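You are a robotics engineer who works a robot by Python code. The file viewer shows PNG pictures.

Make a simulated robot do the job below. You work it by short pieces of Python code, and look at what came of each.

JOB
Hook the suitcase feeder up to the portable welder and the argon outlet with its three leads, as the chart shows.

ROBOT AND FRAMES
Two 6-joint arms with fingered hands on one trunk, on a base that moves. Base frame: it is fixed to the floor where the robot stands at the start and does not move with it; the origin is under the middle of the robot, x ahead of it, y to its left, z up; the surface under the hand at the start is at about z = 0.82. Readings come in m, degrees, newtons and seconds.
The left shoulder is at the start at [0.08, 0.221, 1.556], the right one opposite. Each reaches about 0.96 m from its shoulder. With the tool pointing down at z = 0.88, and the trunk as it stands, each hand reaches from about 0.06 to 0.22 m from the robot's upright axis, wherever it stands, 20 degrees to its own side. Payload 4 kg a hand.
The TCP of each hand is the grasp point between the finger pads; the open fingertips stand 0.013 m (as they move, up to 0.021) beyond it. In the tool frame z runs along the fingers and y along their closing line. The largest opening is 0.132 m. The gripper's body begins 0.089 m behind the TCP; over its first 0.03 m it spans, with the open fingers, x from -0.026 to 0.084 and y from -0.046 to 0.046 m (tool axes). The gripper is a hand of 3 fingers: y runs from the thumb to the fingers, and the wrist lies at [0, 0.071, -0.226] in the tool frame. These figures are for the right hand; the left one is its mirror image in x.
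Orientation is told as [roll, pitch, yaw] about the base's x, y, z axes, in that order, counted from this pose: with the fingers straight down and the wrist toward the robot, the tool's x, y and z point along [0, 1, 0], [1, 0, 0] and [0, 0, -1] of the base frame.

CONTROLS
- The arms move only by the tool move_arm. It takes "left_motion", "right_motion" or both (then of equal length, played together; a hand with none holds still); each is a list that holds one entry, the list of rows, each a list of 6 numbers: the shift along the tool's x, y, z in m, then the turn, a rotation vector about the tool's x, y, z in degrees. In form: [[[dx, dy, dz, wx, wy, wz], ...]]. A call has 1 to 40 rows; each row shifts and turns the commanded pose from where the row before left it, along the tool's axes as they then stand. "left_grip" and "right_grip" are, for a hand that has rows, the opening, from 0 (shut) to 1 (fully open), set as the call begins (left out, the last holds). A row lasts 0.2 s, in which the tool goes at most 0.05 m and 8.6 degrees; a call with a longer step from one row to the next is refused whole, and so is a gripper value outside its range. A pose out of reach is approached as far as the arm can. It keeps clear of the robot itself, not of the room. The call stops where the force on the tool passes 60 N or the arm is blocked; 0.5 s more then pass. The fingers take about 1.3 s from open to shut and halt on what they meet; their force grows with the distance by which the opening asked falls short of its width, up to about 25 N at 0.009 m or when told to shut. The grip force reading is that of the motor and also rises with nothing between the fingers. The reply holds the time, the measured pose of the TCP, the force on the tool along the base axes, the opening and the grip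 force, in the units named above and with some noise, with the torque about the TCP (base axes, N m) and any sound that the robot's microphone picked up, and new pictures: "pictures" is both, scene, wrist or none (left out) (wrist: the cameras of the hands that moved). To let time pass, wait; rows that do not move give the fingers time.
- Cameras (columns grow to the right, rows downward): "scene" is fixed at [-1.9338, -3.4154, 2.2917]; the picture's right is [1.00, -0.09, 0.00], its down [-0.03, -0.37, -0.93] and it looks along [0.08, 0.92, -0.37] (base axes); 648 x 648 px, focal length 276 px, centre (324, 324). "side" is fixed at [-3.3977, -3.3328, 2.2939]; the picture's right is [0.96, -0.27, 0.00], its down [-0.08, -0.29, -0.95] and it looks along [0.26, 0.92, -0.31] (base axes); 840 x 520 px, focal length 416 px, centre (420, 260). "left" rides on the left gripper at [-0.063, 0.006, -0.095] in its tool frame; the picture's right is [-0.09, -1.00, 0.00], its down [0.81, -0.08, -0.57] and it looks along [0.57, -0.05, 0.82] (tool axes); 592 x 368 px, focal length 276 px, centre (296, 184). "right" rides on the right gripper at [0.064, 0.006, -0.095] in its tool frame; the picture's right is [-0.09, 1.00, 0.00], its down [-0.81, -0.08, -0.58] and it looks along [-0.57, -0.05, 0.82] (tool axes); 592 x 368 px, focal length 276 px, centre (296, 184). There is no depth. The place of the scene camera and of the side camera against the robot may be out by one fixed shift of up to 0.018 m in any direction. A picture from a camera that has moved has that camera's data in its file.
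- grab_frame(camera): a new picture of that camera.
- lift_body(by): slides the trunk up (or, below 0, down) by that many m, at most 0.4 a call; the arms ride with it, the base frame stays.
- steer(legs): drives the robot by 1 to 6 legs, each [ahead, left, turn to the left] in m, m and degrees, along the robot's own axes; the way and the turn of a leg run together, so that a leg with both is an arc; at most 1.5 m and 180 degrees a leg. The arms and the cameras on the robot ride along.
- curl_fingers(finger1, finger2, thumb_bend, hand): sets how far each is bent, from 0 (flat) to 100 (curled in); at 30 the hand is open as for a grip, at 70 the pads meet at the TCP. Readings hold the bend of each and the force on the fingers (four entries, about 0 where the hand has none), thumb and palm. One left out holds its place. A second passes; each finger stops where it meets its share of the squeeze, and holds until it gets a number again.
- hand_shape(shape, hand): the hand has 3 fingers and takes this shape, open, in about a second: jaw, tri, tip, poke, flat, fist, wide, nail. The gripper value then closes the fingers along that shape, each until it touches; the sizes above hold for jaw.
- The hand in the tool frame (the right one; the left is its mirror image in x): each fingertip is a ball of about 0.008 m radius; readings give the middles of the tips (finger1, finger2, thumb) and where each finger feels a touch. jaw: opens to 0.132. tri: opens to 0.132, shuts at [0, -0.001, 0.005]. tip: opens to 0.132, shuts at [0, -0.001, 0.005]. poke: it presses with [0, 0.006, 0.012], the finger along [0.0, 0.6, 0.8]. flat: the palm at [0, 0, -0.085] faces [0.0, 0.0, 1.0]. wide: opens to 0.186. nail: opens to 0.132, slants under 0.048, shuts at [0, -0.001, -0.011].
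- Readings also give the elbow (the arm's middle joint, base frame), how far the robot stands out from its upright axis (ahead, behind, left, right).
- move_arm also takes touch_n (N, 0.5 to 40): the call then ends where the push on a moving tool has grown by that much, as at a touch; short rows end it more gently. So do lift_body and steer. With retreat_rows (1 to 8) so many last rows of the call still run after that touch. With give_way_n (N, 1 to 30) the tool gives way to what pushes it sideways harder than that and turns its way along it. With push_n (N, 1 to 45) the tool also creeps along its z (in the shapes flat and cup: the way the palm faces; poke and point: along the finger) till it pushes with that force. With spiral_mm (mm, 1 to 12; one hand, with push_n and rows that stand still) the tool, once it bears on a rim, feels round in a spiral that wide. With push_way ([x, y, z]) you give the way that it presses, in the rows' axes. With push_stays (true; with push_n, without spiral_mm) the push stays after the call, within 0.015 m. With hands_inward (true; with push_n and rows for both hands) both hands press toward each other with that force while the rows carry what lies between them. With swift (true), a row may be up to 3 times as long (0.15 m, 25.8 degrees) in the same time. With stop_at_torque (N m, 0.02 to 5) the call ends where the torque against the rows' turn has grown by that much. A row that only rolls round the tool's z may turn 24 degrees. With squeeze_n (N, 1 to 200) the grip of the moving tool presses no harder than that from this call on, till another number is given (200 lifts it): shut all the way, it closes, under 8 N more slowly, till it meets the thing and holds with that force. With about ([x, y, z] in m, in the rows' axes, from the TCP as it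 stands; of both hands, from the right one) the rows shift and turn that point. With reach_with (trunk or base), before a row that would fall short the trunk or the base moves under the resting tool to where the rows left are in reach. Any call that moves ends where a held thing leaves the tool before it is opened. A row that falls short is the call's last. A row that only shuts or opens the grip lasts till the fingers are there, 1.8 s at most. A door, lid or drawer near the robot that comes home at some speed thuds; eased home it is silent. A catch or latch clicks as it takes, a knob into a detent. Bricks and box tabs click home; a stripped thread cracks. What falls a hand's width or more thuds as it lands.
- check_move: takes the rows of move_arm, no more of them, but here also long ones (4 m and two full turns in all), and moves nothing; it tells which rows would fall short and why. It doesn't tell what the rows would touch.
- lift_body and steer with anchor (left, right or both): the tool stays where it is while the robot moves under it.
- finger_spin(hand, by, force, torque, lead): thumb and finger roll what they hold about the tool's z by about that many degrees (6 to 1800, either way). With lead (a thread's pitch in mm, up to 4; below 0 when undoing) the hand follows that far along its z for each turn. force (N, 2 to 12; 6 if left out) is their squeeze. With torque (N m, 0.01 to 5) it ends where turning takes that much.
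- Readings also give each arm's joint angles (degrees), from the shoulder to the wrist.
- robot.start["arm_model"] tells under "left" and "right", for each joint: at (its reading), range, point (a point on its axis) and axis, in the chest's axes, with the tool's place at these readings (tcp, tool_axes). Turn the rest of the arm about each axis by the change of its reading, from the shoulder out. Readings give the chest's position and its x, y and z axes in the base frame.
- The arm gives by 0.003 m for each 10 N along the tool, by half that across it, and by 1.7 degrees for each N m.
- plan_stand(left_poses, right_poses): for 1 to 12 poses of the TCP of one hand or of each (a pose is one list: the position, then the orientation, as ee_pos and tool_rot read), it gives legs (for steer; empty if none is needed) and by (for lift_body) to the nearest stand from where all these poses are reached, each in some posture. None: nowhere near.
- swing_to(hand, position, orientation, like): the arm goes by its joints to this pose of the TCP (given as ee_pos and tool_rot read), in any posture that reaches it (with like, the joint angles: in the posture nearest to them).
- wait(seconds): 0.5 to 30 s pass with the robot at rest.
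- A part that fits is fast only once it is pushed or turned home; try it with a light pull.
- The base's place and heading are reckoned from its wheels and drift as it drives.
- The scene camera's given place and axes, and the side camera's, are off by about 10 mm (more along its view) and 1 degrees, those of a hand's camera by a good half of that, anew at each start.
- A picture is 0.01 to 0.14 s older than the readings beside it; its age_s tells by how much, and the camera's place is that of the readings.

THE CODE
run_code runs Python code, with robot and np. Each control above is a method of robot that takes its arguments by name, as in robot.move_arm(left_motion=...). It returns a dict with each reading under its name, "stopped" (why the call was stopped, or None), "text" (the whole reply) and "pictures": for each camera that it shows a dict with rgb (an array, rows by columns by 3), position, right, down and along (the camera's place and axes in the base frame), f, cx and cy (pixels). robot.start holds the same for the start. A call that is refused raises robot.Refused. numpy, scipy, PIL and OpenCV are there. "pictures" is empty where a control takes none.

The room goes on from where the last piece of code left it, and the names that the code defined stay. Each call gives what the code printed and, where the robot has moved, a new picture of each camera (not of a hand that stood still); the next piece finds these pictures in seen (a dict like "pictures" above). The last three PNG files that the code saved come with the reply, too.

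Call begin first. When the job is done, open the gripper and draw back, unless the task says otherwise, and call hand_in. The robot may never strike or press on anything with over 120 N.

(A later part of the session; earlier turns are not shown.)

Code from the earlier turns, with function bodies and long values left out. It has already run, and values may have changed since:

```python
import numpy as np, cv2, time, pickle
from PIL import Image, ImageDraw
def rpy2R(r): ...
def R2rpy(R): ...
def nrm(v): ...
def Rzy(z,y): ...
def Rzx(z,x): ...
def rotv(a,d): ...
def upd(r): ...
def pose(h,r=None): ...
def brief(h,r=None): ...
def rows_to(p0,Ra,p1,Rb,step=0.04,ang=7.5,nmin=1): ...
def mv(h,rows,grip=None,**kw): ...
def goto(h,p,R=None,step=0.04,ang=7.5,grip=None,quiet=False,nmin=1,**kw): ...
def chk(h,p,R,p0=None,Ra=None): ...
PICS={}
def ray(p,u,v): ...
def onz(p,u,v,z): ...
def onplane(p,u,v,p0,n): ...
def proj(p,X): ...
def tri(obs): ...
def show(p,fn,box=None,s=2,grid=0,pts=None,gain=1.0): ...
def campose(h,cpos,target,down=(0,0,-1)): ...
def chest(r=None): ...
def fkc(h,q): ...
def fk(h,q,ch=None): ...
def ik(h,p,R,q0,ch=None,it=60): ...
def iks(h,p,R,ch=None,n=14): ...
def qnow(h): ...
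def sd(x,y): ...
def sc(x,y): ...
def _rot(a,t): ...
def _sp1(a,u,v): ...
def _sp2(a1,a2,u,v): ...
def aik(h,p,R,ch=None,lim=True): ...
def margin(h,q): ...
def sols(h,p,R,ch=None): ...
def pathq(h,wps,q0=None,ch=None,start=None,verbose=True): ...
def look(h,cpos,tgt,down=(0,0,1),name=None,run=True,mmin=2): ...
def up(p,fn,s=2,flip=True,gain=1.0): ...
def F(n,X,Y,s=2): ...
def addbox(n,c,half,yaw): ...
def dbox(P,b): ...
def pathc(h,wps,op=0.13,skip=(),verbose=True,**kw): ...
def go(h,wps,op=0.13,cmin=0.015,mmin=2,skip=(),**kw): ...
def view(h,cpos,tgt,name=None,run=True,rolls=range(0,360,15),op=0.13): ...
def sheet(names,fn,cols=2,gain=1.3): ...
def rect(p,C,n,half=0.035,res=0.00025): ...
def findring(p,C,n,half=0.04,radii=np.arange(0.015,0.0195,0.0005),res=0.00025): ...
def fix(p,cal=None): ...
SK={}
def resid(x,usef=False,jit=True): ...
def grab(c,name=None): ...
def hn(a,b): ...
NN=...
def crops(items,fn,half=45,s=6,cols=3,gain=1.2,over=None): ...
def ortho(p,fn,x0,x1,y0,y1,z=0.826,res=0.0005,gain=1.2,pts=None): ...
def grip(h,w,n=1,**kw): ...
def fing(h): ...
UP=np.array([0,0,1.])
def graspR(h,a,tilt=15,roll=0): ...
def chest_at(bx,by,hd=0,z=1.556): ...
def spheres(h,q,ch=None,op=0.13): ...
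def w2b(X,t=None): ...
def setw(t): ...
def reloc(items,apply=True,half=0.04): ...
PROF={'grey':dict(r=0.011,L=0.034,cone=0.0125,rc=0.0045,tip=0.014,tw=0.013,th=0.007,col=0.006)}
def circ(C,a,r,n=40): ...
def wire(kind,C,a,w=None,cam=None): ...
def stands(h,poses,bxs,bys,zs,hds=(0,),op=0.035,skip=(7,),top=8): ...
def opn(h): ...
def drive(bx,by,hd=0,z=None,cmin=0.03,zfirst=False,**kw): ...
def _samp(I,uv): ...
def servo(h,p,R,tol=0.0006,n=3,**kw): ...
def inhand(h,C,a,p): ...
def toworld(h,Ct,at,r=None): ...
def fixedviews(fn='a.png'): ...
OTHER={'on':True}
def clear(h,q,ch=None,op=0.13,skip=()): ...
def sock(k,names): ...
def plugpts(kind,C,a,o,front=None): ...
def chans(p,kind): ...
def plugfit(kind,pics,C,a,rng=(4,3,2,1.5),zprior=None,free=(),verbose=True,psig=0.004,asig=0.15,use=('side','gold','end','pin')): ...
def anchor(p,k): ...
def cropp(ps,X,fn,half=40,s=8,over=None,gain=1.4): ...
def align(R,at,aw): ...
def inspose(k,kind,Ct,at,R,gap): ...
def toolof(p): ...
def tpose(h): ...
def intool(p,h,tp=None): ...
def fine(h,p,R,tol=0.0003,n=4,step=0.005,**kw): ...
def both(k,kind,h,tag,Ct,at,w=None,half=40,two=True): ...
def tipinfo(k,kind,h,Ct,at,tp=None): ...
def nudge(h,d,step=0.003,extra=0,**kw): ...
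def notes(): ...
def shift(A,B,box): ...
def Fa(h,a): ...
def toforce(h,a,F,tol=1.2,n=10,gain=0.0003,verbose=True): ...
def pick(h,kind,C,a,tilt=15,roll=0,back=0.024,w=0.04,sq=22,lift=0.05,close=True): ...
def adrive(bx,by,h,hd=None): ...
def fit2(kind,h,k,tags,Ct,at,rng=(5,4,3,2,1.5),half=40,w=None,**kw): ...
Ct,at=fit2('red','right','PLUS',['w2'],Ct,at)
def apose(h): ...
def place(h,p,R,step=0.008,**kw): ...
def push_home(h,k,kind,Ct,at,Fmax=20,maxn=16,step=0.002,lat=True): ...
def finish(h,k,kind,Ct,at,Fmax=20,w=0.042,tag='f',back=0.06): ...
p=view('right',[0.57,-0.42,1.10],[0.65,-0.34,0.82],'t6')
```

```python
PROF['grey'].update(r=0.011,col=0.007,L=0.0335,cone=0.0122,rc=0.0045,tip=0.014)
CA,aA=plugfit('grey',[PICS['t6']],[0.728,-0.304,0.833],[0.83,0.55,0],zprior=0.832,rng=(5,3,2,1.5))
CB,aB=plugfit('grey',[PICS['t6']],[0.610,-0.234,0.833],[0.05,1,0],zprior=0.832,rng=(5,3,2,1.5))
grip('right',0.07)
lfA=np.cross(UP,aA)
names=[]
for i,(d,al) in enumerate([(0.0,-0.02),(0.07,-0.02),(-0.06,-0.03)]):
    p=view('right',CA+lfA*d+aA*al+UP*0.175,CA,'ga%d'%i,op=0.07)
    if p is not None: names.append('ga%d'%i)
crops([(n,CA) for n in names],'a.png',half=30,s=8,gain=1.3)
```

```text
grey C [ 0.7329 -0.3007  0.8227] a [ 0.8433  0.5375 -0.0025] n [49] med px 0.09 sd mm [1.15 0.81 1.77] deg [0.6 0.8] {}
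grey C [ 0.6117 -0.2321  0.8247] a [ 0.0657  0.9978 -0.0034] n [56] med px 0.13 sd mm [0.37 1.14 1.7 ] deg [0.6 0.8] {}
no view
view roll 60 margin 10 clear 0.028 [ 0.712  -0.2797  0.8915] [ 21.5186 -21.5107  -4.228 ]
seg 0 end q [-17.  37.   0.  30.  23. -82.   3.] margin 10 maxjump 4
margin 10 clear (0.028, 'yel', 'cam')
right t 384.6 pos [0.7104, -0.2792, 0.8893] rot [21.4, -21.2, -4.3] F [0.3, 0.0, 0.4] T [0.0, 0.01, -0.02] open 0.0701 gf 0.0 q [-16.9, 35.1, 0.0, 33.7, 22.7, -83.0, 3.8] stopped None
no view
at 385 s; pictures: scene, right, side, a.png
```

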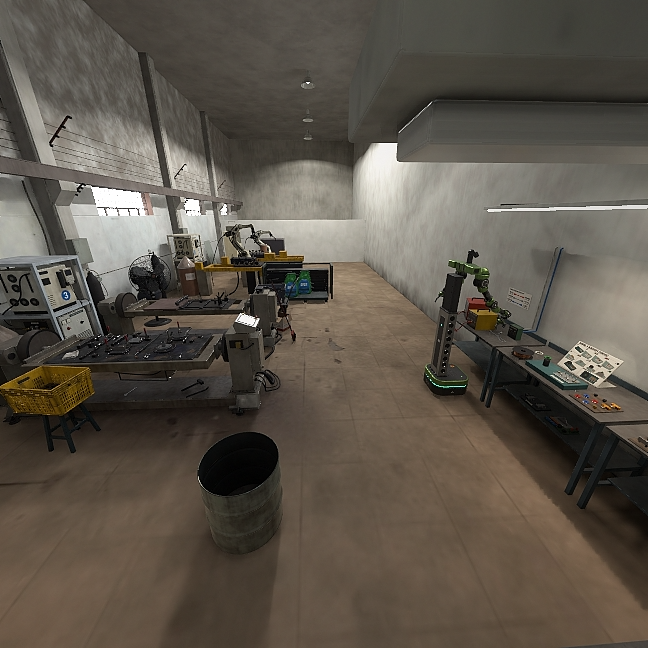

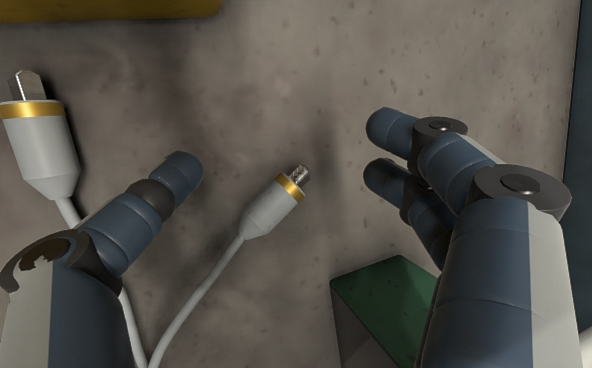

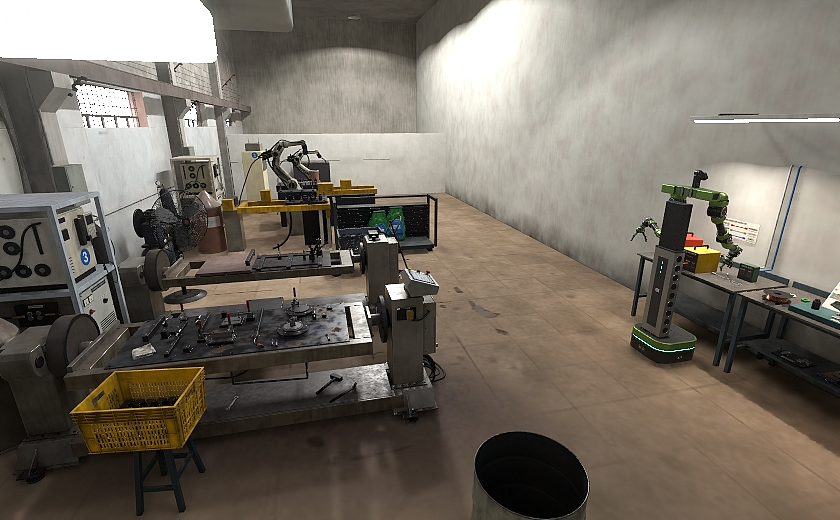

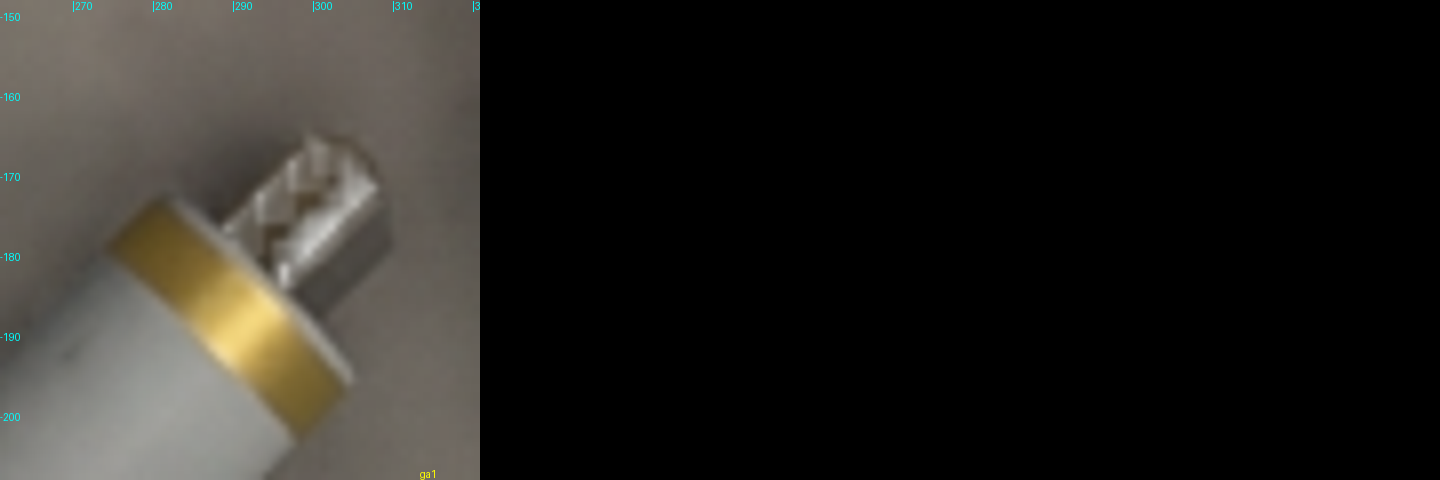

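```python
CA,aA=plugfit('grey',[PICS['t6'],PICS['ga1']],[0.728,-0.304,0.832],aA,rng=(5,3,2,1.5),free=('r','col','cone'))
CB,aB=plugfit('grey',[PICS['t6'],PICS['ga1']],[0.610,-0.234,0.832],aB,rng=(6,3,2,1.5))
def rollsheet(ps,C,a,phis,fn,half=16,s=9,base=UP):
    rows=[]
    for p in ps:
        row=[]
        for ph in phis:
            L=None if ph is None else wire('grey',C,a,rotv(a,-ph)@base)[4:]
            PICS['_']=p;crops([('_',C+a*0.007)],'tmp.bmp',half,s,1,1.4,L);im=Image.open('tmp.bmp').convert('RGB');ImageDraw.Draw(im).text((30,20),str(ph),fill=(255,255,0));row.append(np.array(im))
        rows.append(np.hstack(row))
    Image.fromarray(np.vstack(rows)).save(fn)
PROF['grey'].update(tw=0.013,th=0.0072,tip=0.0135)
rollsheet([PICS['ga1'],PICS['t6']],CA,aA,[None,25,40,55,-45],'a.png')
rollsheet([PICS['ga1'],PICS['t6']],CB,aB,[None,25,50,-30,-55],'b.png',half=24,s=6)
```

```text
grey C [ 0.7298 -0.3035  0.8314] a [ 0.8501  0.5245 -0.0477] n [56, 53] med px 0.20 sd mm [0.13 0.21 0.5 ] deg [0.4 1. ] {'r': 0.0106, 'col': 0.0053, 'cone': 0.0145}
grey C [ 0.6107 -0.2353  0.8307] a [0.0599 0.9976 0.0355] n [52, 20] med px 0.24 sd mm [0.22 0.13 0.35] deg [0.6 0.9] {}
at 385 s; pictures: a.png, b.png
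```

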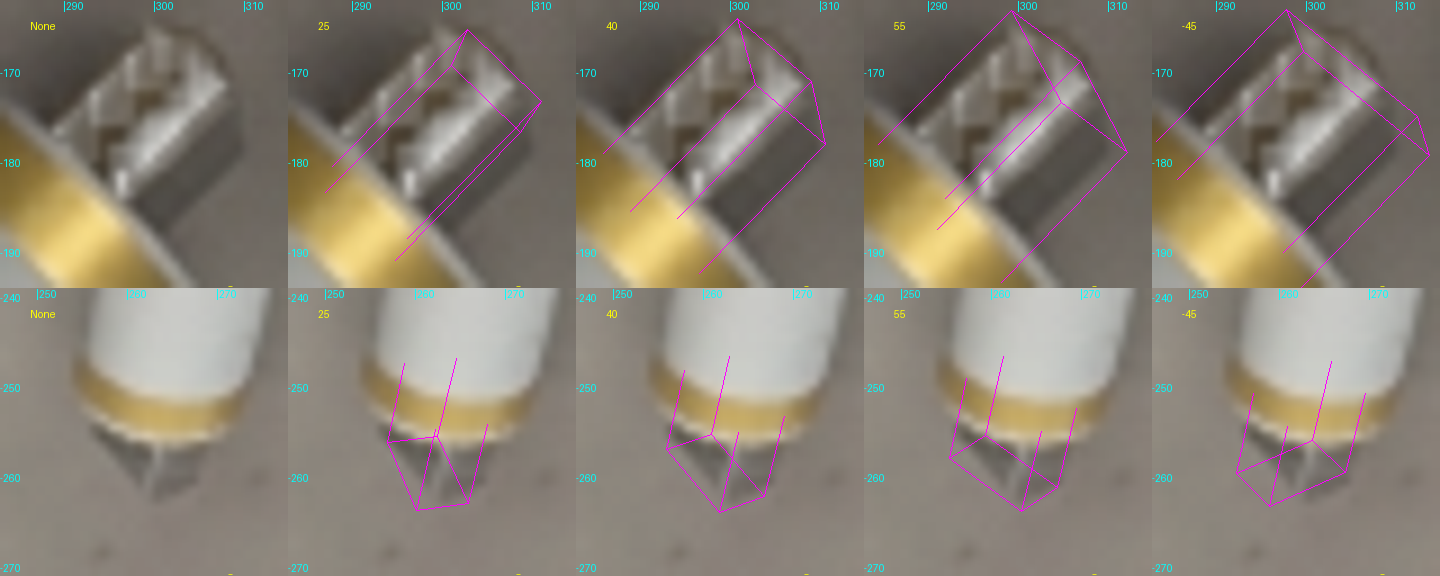

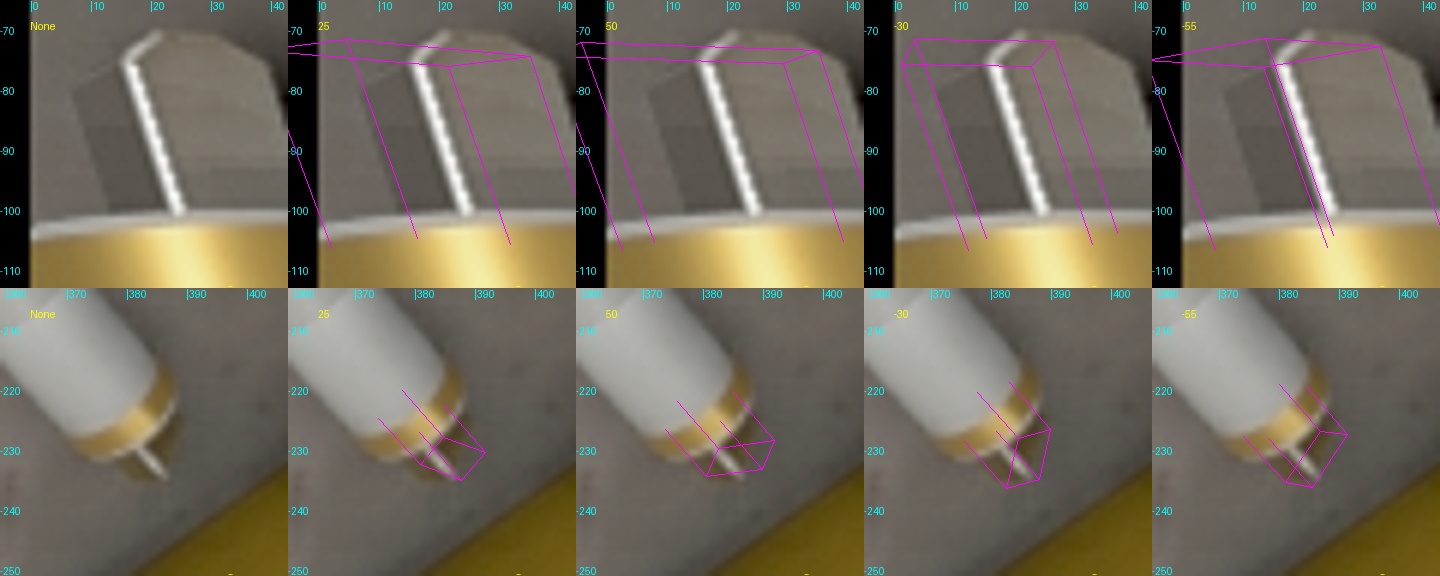

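```python
PROF['grey'].update(r=0.0107,col=0.0055,L=0.034,cone=0.014)
aC=-NN['CONTROL']
OTHER['on']=False
def stands(h,poses,bxs,bys,zs,hds=(0,),op=0.024,skip=(7,),top=8,anyq=False):
    out=[]
    for bx in bxs:
      for by in bys:
        for z in zs:
          for hd in hds:
            ch=chest_at(bx,by,hd,z);worst=99;qs=[];cl=(9,)
            for p,R in poses:
                S=[q for q in aik(h,p,R,ch) if anyq or q[5]<0]
                if not S: worst=-99;break
                q=max(S,key=lambda q:margin(h,q));c=clear(h,q,ch,op,skip);cl=min(cl,c)
                worst=min(worst,margin(h,q),abs(q[5])-5,c[0]*2000);qs.append(np.round(q).astype(int).tolist())
            if worst>0: out.append((round(worst),(bx,by,z,hd),cl,qs))
    out.sort(key=lambda t:-t[0])
    for o in out[:top]: print(o)
for h in ('right','left'):
    R=graspR(h,aC,16,-50);print(h,R2rpy(R))
    stands(h,[(SK['CONTROL']-aC*0.022,R),(SK['CONTROL']-aC*0.08,R)],[-0.25,-0.15,-0.05],[-0.3,-0.1,0.1,0.3,0.5,0.7],[1.556,1.4],hds=(0,-25),skip=(6,7),top=6)
print('pick left');aA=nrm([aA[0],aA[1],0])
stands('left',[(CA-aA*0.024+[0,0,0.012],graspR('left',aA,15))],[0,0.1],[-0.9,-0.7,-0.5,-0.3],[1.556,1.45],hds=(0,25),top=4)
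OTHER['on']=True
```

```text
right [-16.      50.      87.6616]
(45, (-0.05, 0.5, 1.4, 0), (0.027, 'yel', 'palm'), [[12, -5, 0, 94, -92, -68, -78], [14, -13, 0, 102, -92, -67, -78]])
(44, (-0.15, 0.5, 1.4, 0), (0.027, 'yel', 'palm'), [[9, 11, 0, 76, -92, -71, -76], [10, 1, 0, 87, -92, -70, -78]])
(43, (-0.05, 0.5, 1.556, 0), (0.027, 'yel', 'palm'), [[12, 5, 0, 54, -102, -72, -47], [14, -4, 0, 65, -103, -70, -48]])
(42, (-0.25, 0.5, 1.4, 0), (0.027, 'yel', 'palm'), [[7, 30, 0, 46, -95, -73, -66], [8, 18, 0, 66, -93, -72, -73]])
(42, (-0.05, 0.5, 1.4, -25), (0.027, 'yel', 'palm'), [[-17, 11, 0, 76, -92, -73, -76], [-17, 1, 0, 87, -92, -72, -78]])
(42, (-0.05, 0.7, 1.4, -25), (0.027, 'yel', 'palm'), [[5, 23, 0, 59, -99, -50, -68], [9, 13, 0, 72, -96, -47, -73]])
left [ 16.     -50.     -92.3384]
(51, (-0.15, 0.1, 1.556, 0), (0.027, 'yel', 'palm'), [[-25, 20, 0, 55, 4, -60, -57], [-28, 10, 0, 69, 3, -64, -54]])
(50, (-0.25, 0.1, 1.556, -25), (0.027, 'yel', 'palm'), [[7, 18, 0, 56, 6, -61, -65], [4, 8, 0, 71, 5, -65, -62]])
(49, (-0.15, 0.1, 1.556, -25), (0.027, 'yel', 'palm'), [[2, 2, 0, 78, 4, -66, -59], [-2, -6, 0, 87, 3, -66, -55]])
(49, (-0.05, 0.1, 1.556, 0), (0.027, 'yel', 'palm'), [[-31, 4, 0, 76, 2, -65, -50], [-36, -4, 0, 85, 1, -66, -45]])
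(49, (-0.05, 0.3, 1.556, -25), (0.027, 'yel', 'palm'), [[-29, 10, 0, 68, -5, -64, -25], [-36, 5, 0, 75, -6, -66, -18]])
(48, (-0.15, 0.3, 1.556, -25), (0.027, 'yel', 'palm'), [[-20, 23, 0, 50, -2, -58, -35], [-25, 14, 0, 62, -3, -62, -30]])
pick left
(32, (0.1, -0.9, 1.45, 0), (0.016, 'grn', 'knuckle'), [[28, 38, 0, 39, -44, -71, -68]])
(23, (0.1, -0.7, 1.45, 0), (0.016, 'grn', 'knuckle'), [[8, 23, 0, 63, -42, -92, -60]])
(17, (0.1, -0.7, 1.556, 0), (0.016, 'grn', 'knuckle'), [[8, 37, 0, 19, -45, -70, -39]])
(10, (0.1, -0.5, 1.45, 0), (0.016, 'grn', 'knuckle'), [[-14, 25, 0, 60, -38, -105, -42]])
at 385 s; pictures: none, as the robot has not moved
```

```python
pp,RR=pose('right')
w=[(pp+[-0.03,-0.04,0.05],rpy2R([10,-15,20])),([0.66,-0.36,0.98],rpy2R([0,0,80])),(CA-aA*0.04+[0,0,0.08],graspR('right',aA,10))]
grip('right',0.04)
go('right',w,op=0.04)
grab('right','g1')
CA,aA=plugfit('grey',[PICS['g1'],PICS['ga1']],CA,aA,rng=(4,3,2,1.5))
pick('right','grey',CA,aA,tilt=13,back=0.0235,w=0.036)
grab('right','g2');show(PICS['g2'],'a.png',(206,90,366,250),5,gain=1.4)
```

```text
seg 0 end q [ -17.   33.    0.   49.    7. -107.   -7.] margin 8 maxjump 5
seg 1 end q [ -24.   29.    0.   60.  -35. -110.  -62.] margin 2 maxjump 5
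seg 2 end q [-27.  24.   0.  56. -41. -72. -81.] margin 8 maxjump 5
margin 2 clear (0.016, 'grn', 'knuckle')
right t 387.3 pos [0.6796, -0.3201, 0.9412] rot [10.0, -15.0, 20.0] F [0.2, 0.5, 0.2] T [-0.01, 0.03, 0.02] open 0.0405 gf 0.1 q [-17.4, 31.5, 0.0, 51.2, 6.5, -108.1, -7.4] stopped None
right t 389.6 pos [0.661, -0.362, 0.9787] rot [-0.2, 0.0, 80.1] F [0.5, -0.5, 0.1] T [-0.01, -0.01, 0.01] open 0.0405 gf 0.0 q [-24.4, 28.7, 0.0, 61.0, -34.9, -110.5, -62.5] stopped None
right t 391.4 pos [0.6945, -0.321, 0.9096] rot [-10.2, -0.3, 121.6] F [-0.8, -0.1, -0.9] T [0.01, -0.03, -0.02] open 0.0405 gf 0.1 q [-27.5, 23.5, 0.0, 57.1, -41.2, -71.9, -80.7] stopped None
grey C [ 0.7295 -0.3039  0.8295] a [ 0.8492  0.5145 -0.119 ] n [57, 49] med px 0.28 sd mm [0.14 0.14 0.21] deg [0.4 0.5] {}
seg 0 end q [-27.  30.   0.  39. -46. -61. -70.] margin 37 maxjump 10
seg 1 out of reach at 1 / 1
Traceback (most recent call last):
  File "code76", line 8, in <module>
    pick('right','grey',CA,aA,tilt=13,back=0.0235,w=0.036)
    ~~~~^^^^^^^^^^^^^^^^^^^^^^^^^^^^^^^^^^^^^^^^^^^^^^^^^^
  File "code60", line 5, in pick
    if m<2 or cl<0.005: raise RuntimeError('pick refused')
                        ^^^^^^^^^^^^^^^^^^^^^^^^^^^^^^^^^^
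RuntimeError: pick refused
at 391 s; pictures: scene, right, side
```

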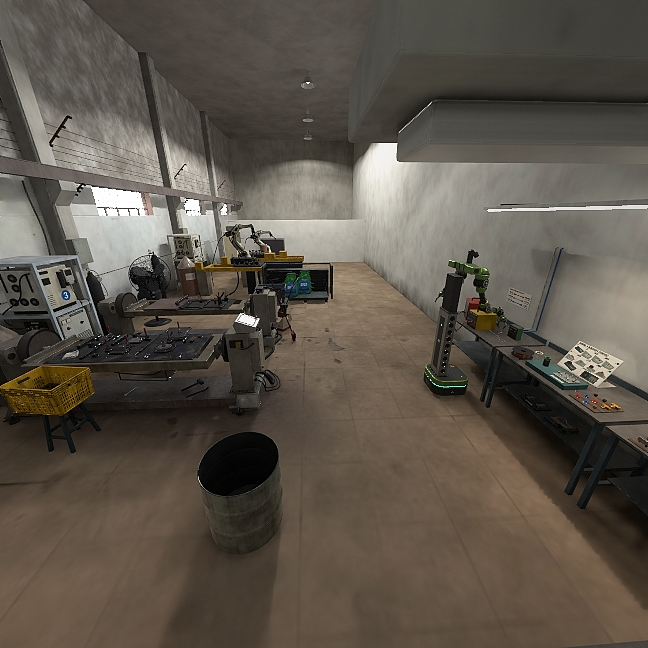

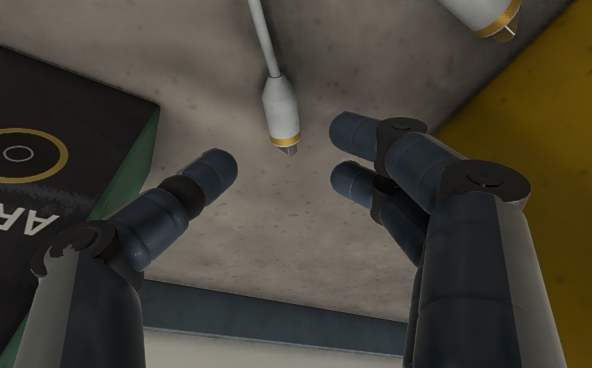

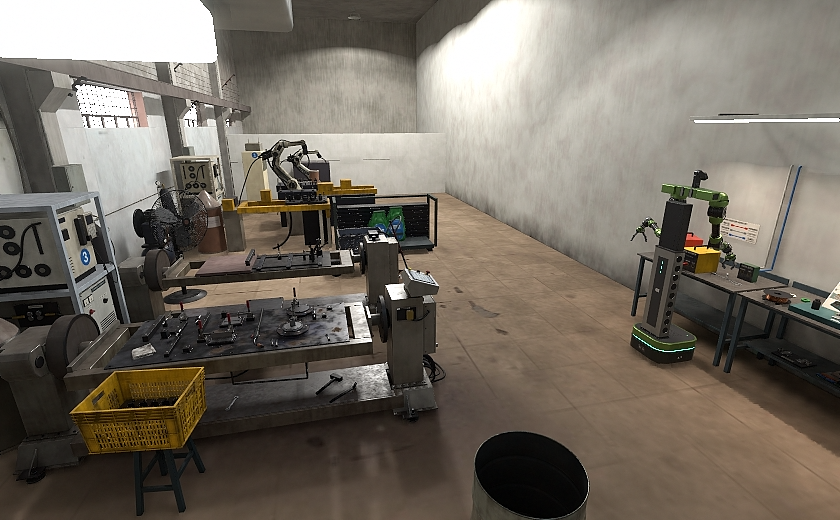

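```python
CA,aA=plugfit('grey',[PICS['g1'],PICS['ga1'],PICS['t6']],[0.7297,-0.3036,0.831],nrm([0.85,0.52,0]),rng=(3,2,1.5),free=('r','col','cone'),asig=0.01)
cropp([PICS['g1'],PICS['ga1']],CA-aA*0.018,'b.png',half=55,s=6,over=wire('grey',CA,aA,rotv(aA,-40)@UP))
r=upd(robot.lift_body(by=-0.06,anchor='right'));print(r['stopped'],r['chest position'])
pick('right','grey',CA,aA,tilt=13,back=0.0235,w=0.036)
grab('right','g2');show(PICS['g2'],'a.png',(206,90,366,250),5,gain=1.4)
```

```text
grey C [ 0.7297 -0.3036  0.8292] a [ 0.8473  0.5257 -0.0759] n [58, 46, 57] med px 0.27 sd mm [0.14 0.13 0.22] deg [0.3 0.9] {'r': 0.0108, 'col': 0.0054, 'cone': 0.0128}
None [0.0862, -0.2942, 1.4985]
seg 0 end q [-27.  25.   0.  57. -41. -70. -80.] margin 40 maxjump 7
seg 1 end q [-27.  27.   0.  49. -43. -66. -75.] margin 47 maxjump 9
margin 40 clear (0.012, 'grn', 'knuckle')
right t 399.0 pos [0.7081, -0.316, 0.838] rot [-13.0, -0.1, 121.8] F [-0.1, 0.3, 0.9] T [-0.03, 0.03, -0.03] open 0.0352 gf 0.0 q [-27.2, 25.4, 0.0, 51.1, -42.8, -66.5, -76.2] stopped stopped in row 12 (right hand): the force on the tool changed by as much as was asked; the commanded pose now lies on the row's line, as far along as the tool got
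right jaw open 0.0352 bend [59.0, 59.0, 60.0] tips [[0.0128, 0.0258, 0.0051], [-0.0119, 0.0256, 0.0046], [-0.0005, -0.0272, 0.0043]] ff [0.4, 0.1, 0.1, 0.1, 0.0, 0.1] gf 0.0
    right_touch [[0.0164, 0.0257, 0.0151], None, None]
tip heights [np.float64(0.8302), np.float64(0.8362), np.float64(0.8339)]
right jaw open 0.0164 bend [65.0, 65.0, 65.0] tips [[0.0124, 0.0169, 0.0048], [-0.0117, 0.0176, 0.0055], [-0.0002, -0.0153, 0.0021]] ff [10.7, 9.4, 0.1, 0.1, 20.1, 0.0] gf 22.6
    right_touch [[0.009, 0.0123, 0.0057], [-0.0104, 0.0123, 0.0069], [0.0003, -0.01, 0.0049]]
right t 402.6 pos [0.7016, -0.3208, 0.8886] rot [-13.0, -0.1, 121.8] F [0.5, 0.0, 0.0] T [0.0, 0.0, 0.03] open 0.0164 gf 21.7 q [-27.1, 21.2, 0.0, 66.4, -40.2, -74.6, -84.0] stopped None
right jaw open 0.0164 bend [65.0, 65.0, 65.0] tips [[0.0124, 0.0169, 0.0048], [-0.0117, 0.0176, 0.0055], [-0.0002, -0.0153, 0.0021]] ff [10.6, 9.5, 0.1, 0.0, 20.2, 0.0] gf 21.7
    right_touch [[0.009, 0.0119, 0.0063], [-0.0115, 0.0121, 0.0074], [-0.0003, -0.0098, 0.0051]]
at 403 s; pictures: scene, right, left, side, b.png, a.png
```

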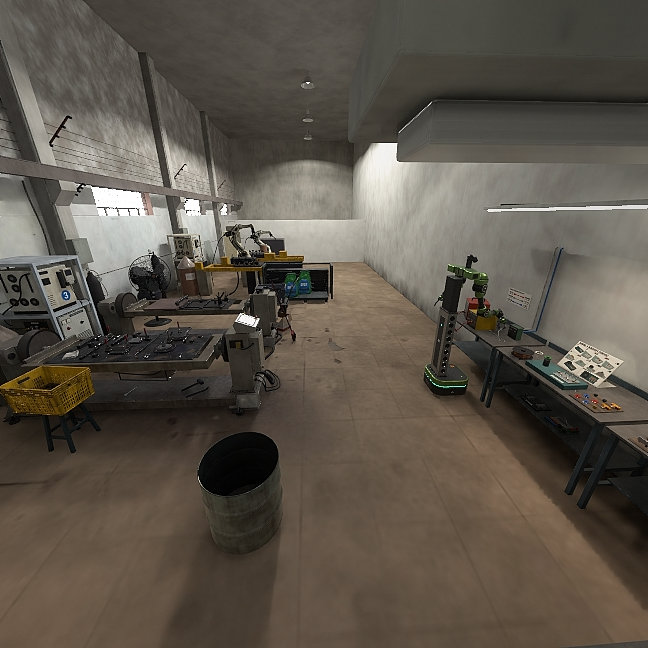

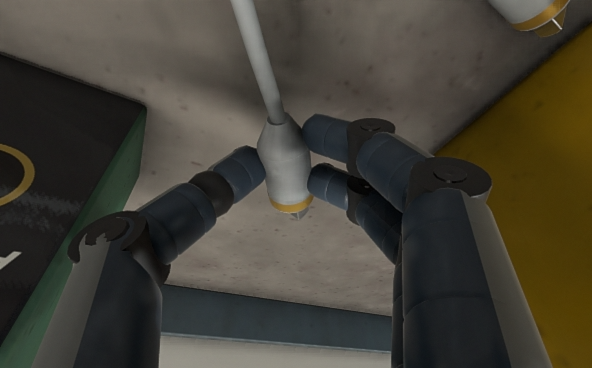

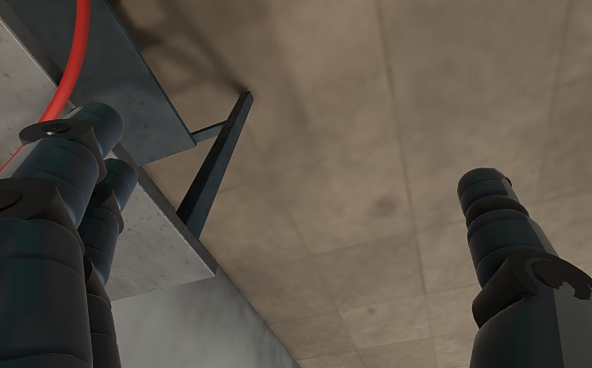

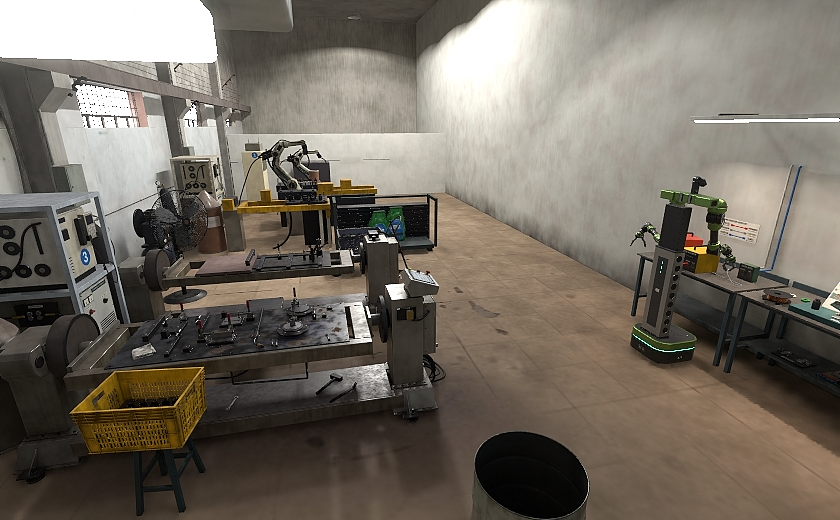

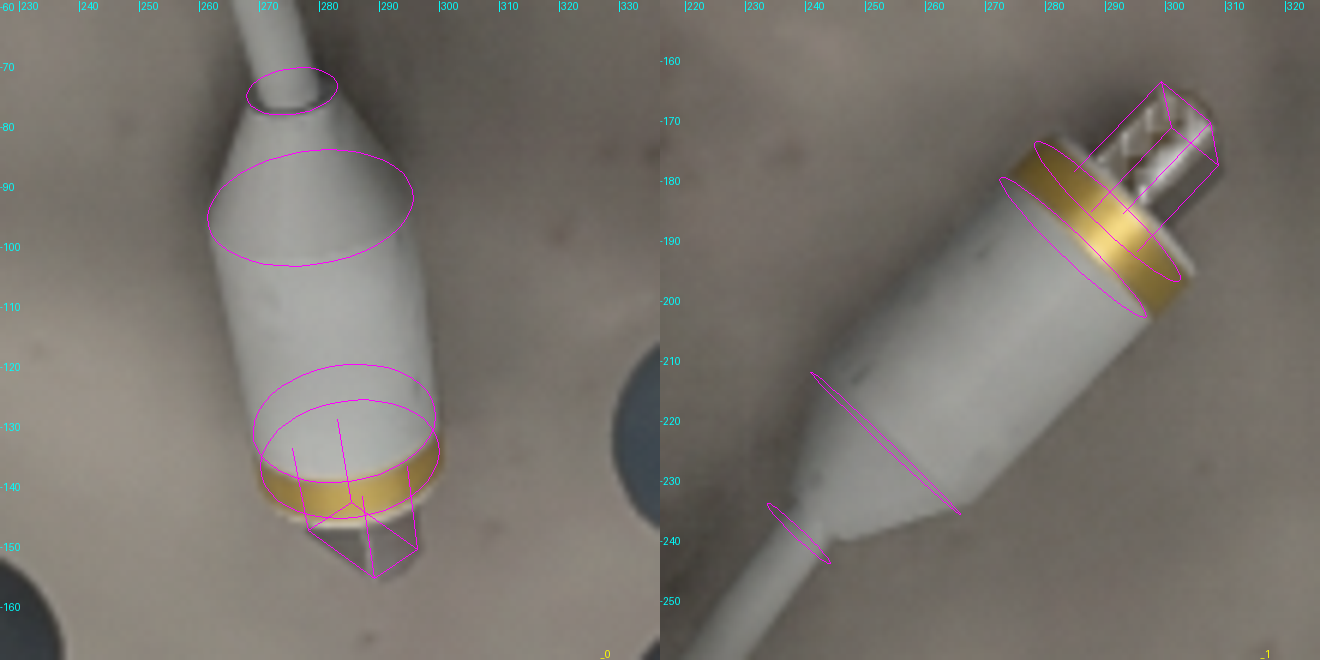

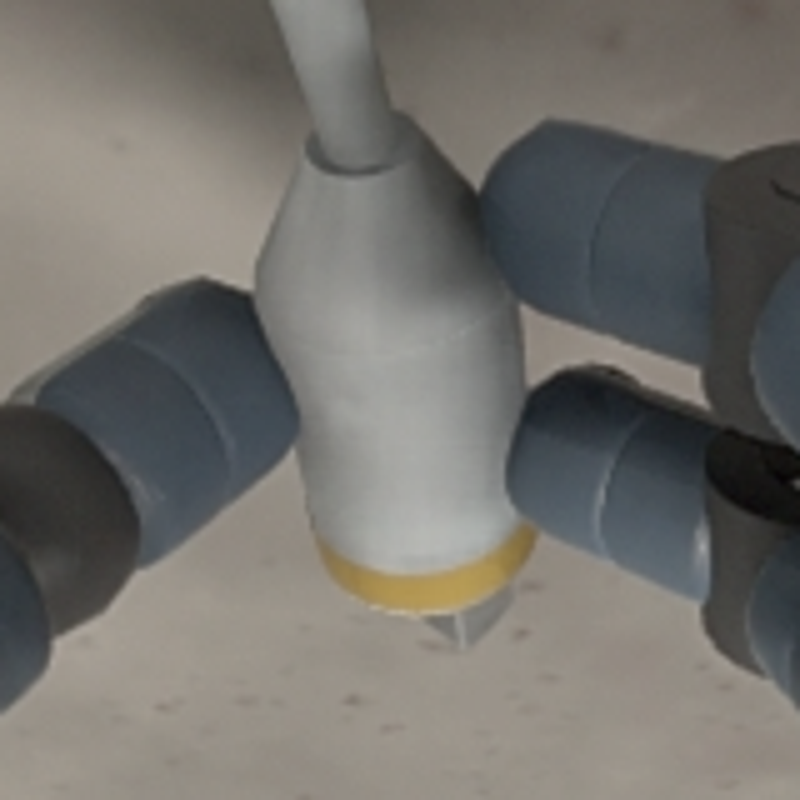

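```python
pp,R=pose('right')
go('right',[([0.66,-0.33,0.97],R),([0.60,-0.36,1.02],graspR('right',[0.7,0.7,0],13))],op=0.02,step=0.025,ang=5)
drive(-0.18,-0.3,0,1.50);brief('right')
go('right',[([0.29,-0.31,0.99],graspR('right',[0.35,0.94,0],13))],op=0.02,step=0.02,ang=5);fing('right')
fixedviews('b.png')
s13,c13=np.sin(np.radians(13)),np.cos(np.radians(13))
p=grab('right','g3')
Ct,at=plugfit('grey',[intool(p,'right')],[-0.0205,0.002,0.010],[-0.96,0.07,0.25],rng=(5,4,3,2,1.5))
pp,RR=toolof(p);C,a=pp+RR@Ct,RR@at;print(C,a)
go('left',[([0.10,0.28,1.05],rpy2R([0,0,-60])),([0.25,0.03,1.03],rpy2R([15,0,-125]))])
for d in (0.19,0.22):
    view('left',C+a*d+[0,0,0.01],C,run=False)
```

```text
seg 0 end q [-28.  15.   0.  89. -39. -88. -94.] margin 27 maxjump 6
seg 1 end q [ -26.    5.    0.  111.  -33.  -89. -112.] margin 26 maxjump 6
margin 26 clear (0.024, 'grn', 'knuckle')
right t 403.9 pos [0.6612, -0.329, 0.9697] rot [-13.1, -0.1, 121.8] F [0.0, -0.8, -0.8] T [0.04, -0.03, 0.01] open 0.0164 gf 21.7 q [-28.6, 14.4, 0.0, 89.5, -39.0, -88.2, -93.3] stopped None
right t 405.3 pos [0.5992, -0.3599, 1.0217] rot [-13.1, 0.0, 134.7] F [0.5, 0.1, -0.9] T [-0.01, -0.02, 0.0] open 0.0164 gf 21.4 q [-26.6, 4.0, 0.0, 111.9, -33.5, -89.5, -111.8] stopped None
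drive clear (9,)
base [-0.1702, -0.2984, -0.4] None
right t 407.3 pos [0.3432, -0.3615, 1.0204] rot [-12.8, 0.0, 135.0] F [0.6, -0.1, 0.2] T [0.0, -0.01, 0.02] open 0.0164 gf 21.7 q [-26.6, 4.0, 0.0, 111.9, -33.6, -89.5, -111.8] stopped None
seg 0 end q [ -32.   -3.    0.  114.  -24.  -77. -125.] margin 28 maxjump 2
margin 28 clear (0.103, 'column', 'upper')
right t 409.2 pos [0.2888, -0.3078, 0.9915] rot [-13.3, -0.1, 159.6] F [0.1, 0.1, -0.6] T [-0.02, 0.0, 0.0] open 0.0165 gf 21.9 q [-32.5, -3.0, 0.0, 114.4, -24.4, -77.0, -124.4] stopped None
right jaw open 0.0165 bend [65.0, 65.0, 65.0] tips [[0.0124, 0.0164, 0.0049], [-0.012, 0.0162, 0.0054], [0.0001, -0.0162, 0.0041]] ff [10.7, 9.8, 0.0, 0.1, 20.2, 0.0] gf 21.9
    right_touch [[0.0088, 0.0121, 0.0057], [-0.0106, 0.0112, 0.0065], [0.0, -0.0107, 0.0053]]
grey C [-0.0221  0.0006  0.0118] a [-0.9644 -0.0125  0.2643] n [33] med px 0.18 sd mm [0.89 0.16 0.85] deg [0.3 0.9] {}
[ 0.2961 -0.2856  0.9847] [ 0.3606  0.9321 -0.0334]
seg 0 end q [  52.    4.    0.  118.  -38. -102. -127.] margin 13 maxjump 3
seg 1 end q [  18.  -14.    0.  131.  -14.  -77. -139.] margin 14 maxjump 3
margin 13 clear (0.06, 'column', 'upper')
left t 412.3 pos [0.1008, 0.2809, 1.047] rot [0.2, -0.1, -59.8] F [0.2, 0.4, -0.2] T [0.0, 0.0, -0.01] open 0.1316 gf 0.0 q [53.1, 3.7, 0.0, 118.1, -37.0, -101.1, -126.7] stopped None
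left t 415.0 pos [0.2479, 0.0288, 1.0349] rot [14.9, -0.1, -125.1] F [-0.5, 0.4, 0.9] T [0.0, -0.02, -0.01] open 0.1316 gf 0.1 q [18.7, -14.3, 0.0, 132.5, -13.2, -77.9, -139.9] stopped None
no view
no view
at 415 s; pictures: scene, right, left, side, b.png
```

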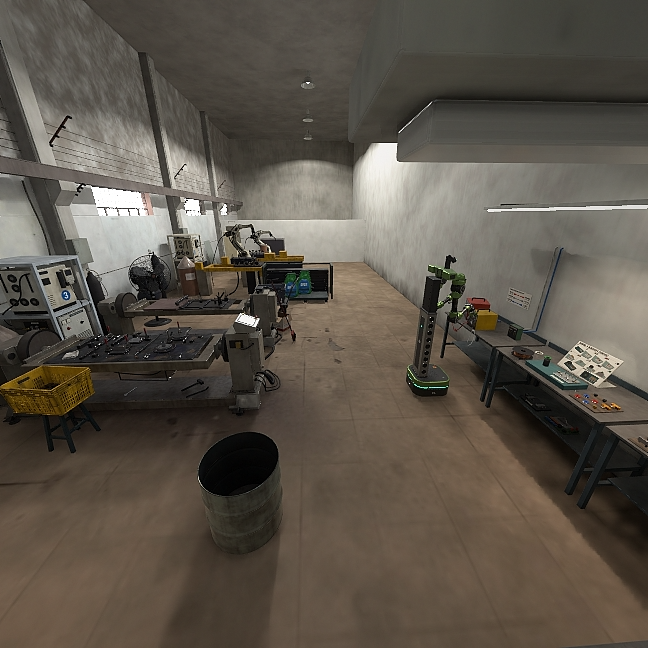

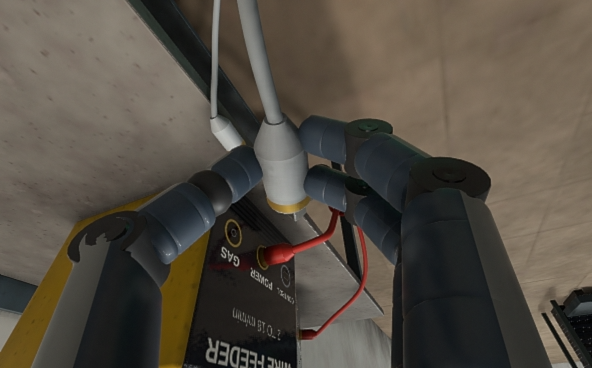

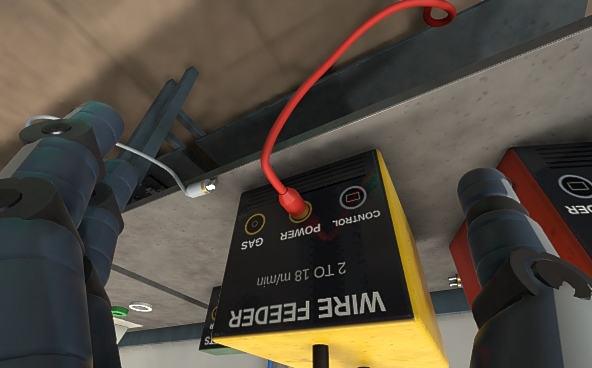

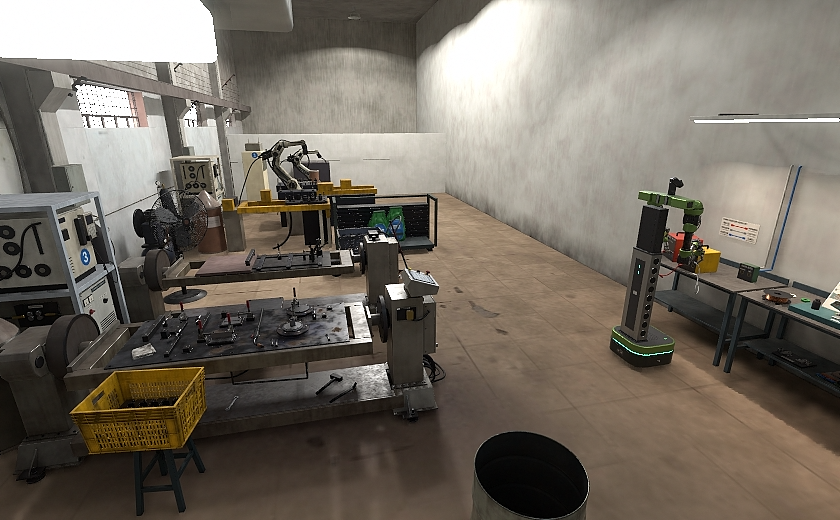

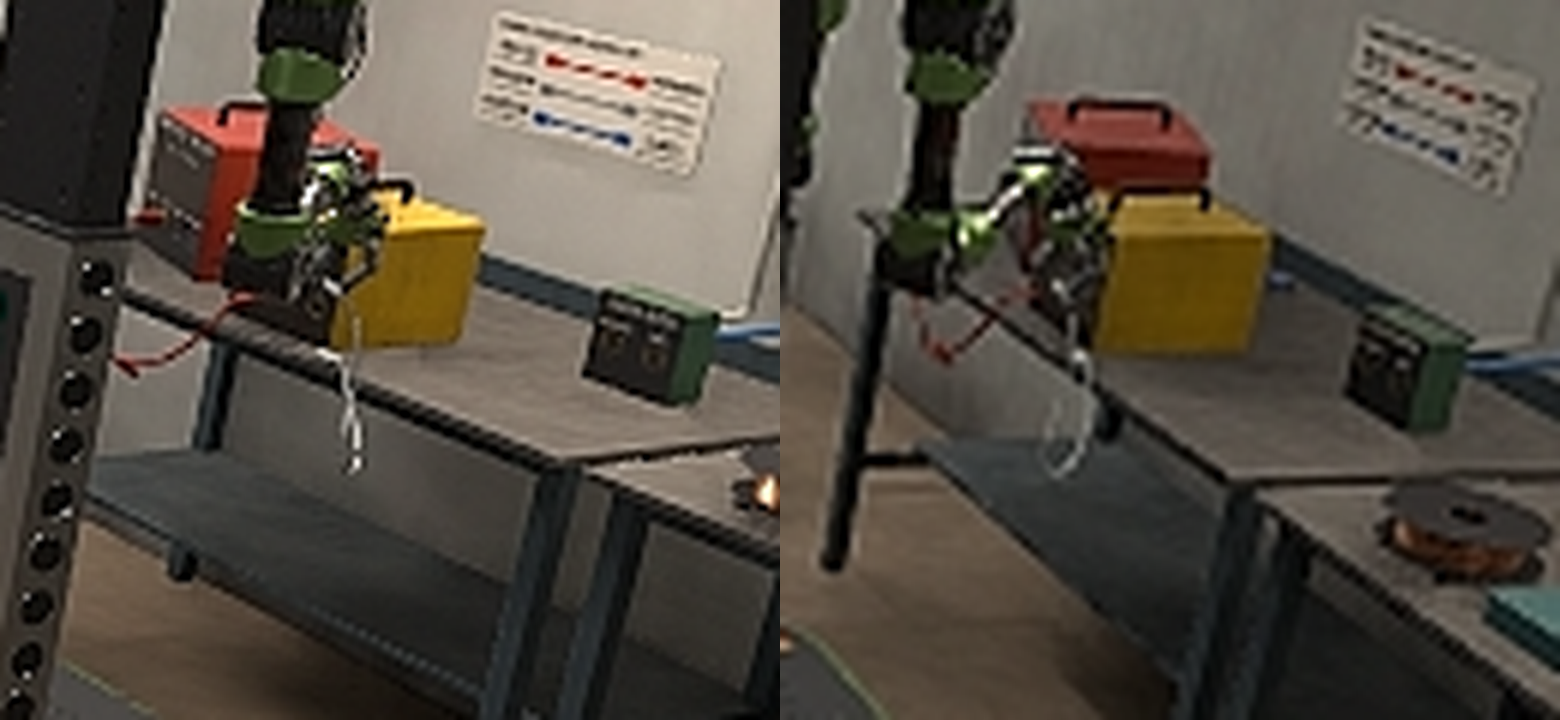

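```python
pl=grab('left','e1');pr=grab('right','e2')
reloc([('e1',['GAS','CONTROL'])],half=0.05)
print('B collar',onz(pl,205,186,0.8328),'back',onz(pl,186,192,0.8328),tri([(pl,185.5,191.5),(pr,214,119)]))
print('edge',[onz(pl,*uv,0.822) for uv in [(230,172),(300,143),(450,82),(560,37)]],[onz(pr,*uv,0.822) for uv in [(130,20),(200,115)]])
show(pl,'a.png',(100,110,300,250),6,grid=10,gain=1.3)
ortho(pr,'b.png',0.33,0.5,-0.36,-0.19,z=0.833,res=0.0002)
```

```text
e1 GAS r 0.016 s 3562 off mm [-0.3 -7.2 -2.6]
e1 CONTROL r 0.016 s 3663 off mm [-0.2 -5.3 -4.1]
world shift mm [11.3485 20.3058] deg 1.3462043924466398 res px [ 0.  -0.3 -0.   0.2]
B collar [ 0.3899 -0.2244  0.8328] back [ 0.3872 -0.2628  0.8328] (array([ 0.3886, -0.2635,  0.8332]), [array([0.8, 1.3]), array([ 1.7, -1.7])])
edge [array([ 0.3909, -0.178 ,  0.822 ]), array([ 0.3894, -0.0564,  0.822 ]), array([0.3884, 0.1276, 0.822 ]), array([0.3877, 0.2221, 0.822 ])] [array([ 0.3978, -0.3634,  0.822 ]), array([ 0.408 , -0.2677,  0.822 ])]
at 415 s; pictures: a.png, b.png
```

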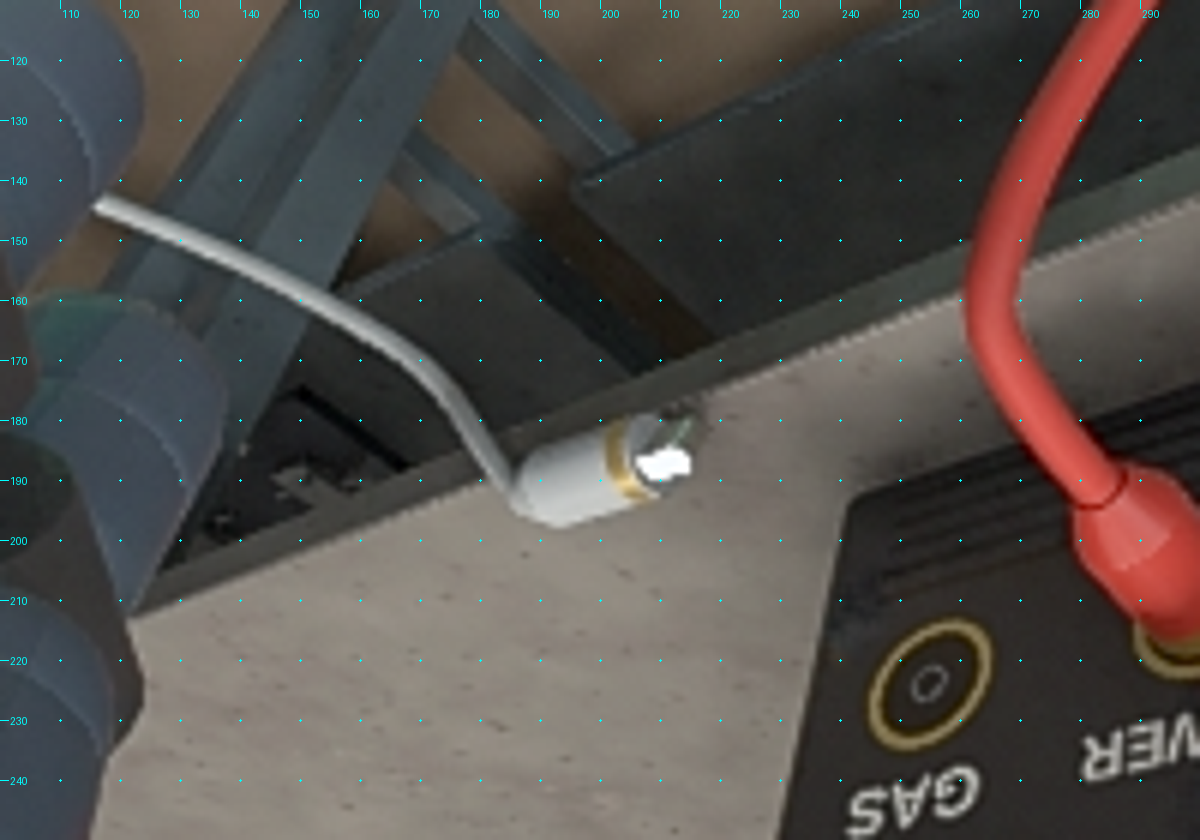

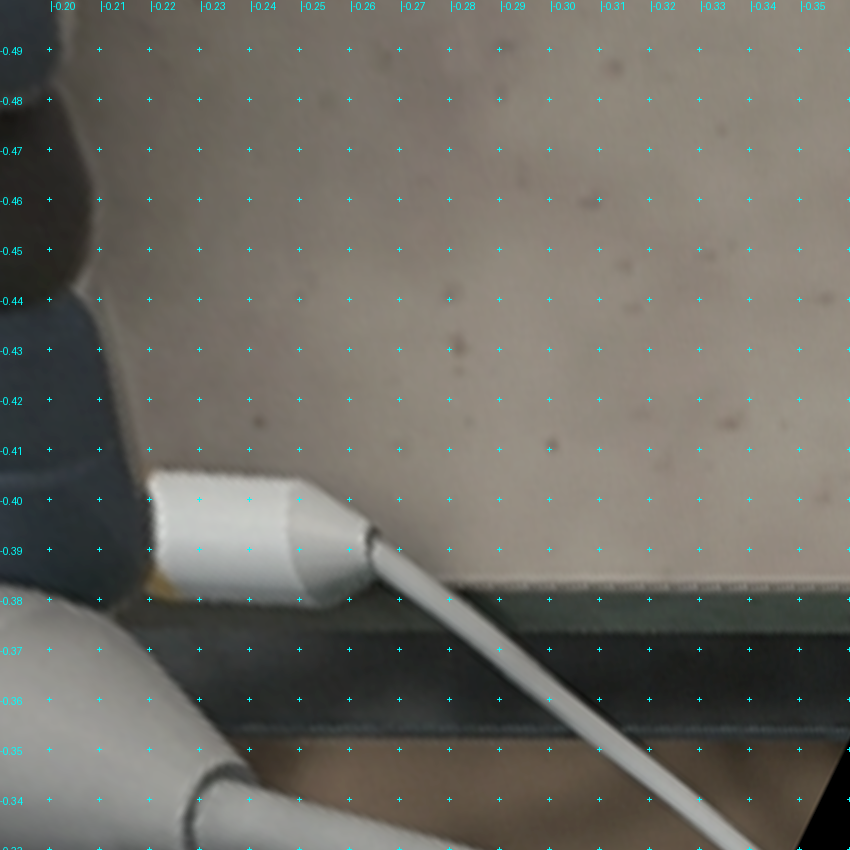

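```python
pp,R=pose('right')
go('right',[([0.36,-0.335,1.03],R)],op=0.02,step=0.008,ang=3);grab('left','e3')
go('right',[([0.44,-0.36,1.12],R)],op=0.02,step=0.01,ang=3);grab('left','e4')
sheet(['e3','e4'],'a.png');fixedviews('b.png')
def upR(a0,pitch,tilt=13):
    R=graspR('right',a0,tilt);return rotv(np.cross(a0,UP),pitch)@R
a0=nrm([0.35,0.94,0])
for az in (a0,nrm([0.7,0.7,0]),nrm([1,0.2,0])):
    print(az);pathc('right',[([0.43,-0.37,1.28],upR(nrm(a0+az),30)),([0.42,-0.38,1.45],upR(az,60)),([0.40,-0.38,1.60],upR(az,77))],0.02)
```

```text
seg 0 end q [ -24.    7.    0.  109.  -19.  -79. -134.] margin 34 maxjump 3
margin 34 clear (0.103, 'column', 'upper')
right t 417.9 pos [0.3602, -0.3349, 1.0316] rot [-13.4, -0.2, 159.5] F [0.0, -0.6, 0.3] T [0.0, 0.02, 0.02] open 0.0111 gf 22.0 q [-23.8, 6.4, 0.0, 110.4, -18.8, -79.2, -134.0] stopped None
    heard thud
seg 0 end q [ -17.   22.    0.  105.  -14.  -87. -142.] margin 28 maxjump 3
margin 28 clear (0.103, 'column', 'upper')
right t 418.9 pos [0.3605, -0.3354, 1.032] rot [-13.3, -0.1, 159.5] F [0.9, -1.0, 0.7] T [0.02, 0.02, 0.0] open 0.0 gf 22.3 q [-23.7, 6.5, 0.0, 110.5, -18.8, -79.2, -134.1] stopped stopped in row 1 (right hand): the held thing left the tool; the commanded pose is now the measured one
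    heard thud, thud
['stopped in row 1 (right hand): the held thing left the tool; the commanded pose is now the measured one']
Traceback (most recent call last):
  File "code80", line 4, in <module>
    go('right',[([0.44,-0.36,1.12],R)],op=0.02,step=0.01,ang=3);grab('left','e4')
    ~~^^^^^^^^^^^^^^^^^^^^^^^^^^^^^^^^^^^^^^^^^^^^^^^^^^^^^^^^^
RuntimeError: stopped
at 419 s; pictures: scene, right, side
```

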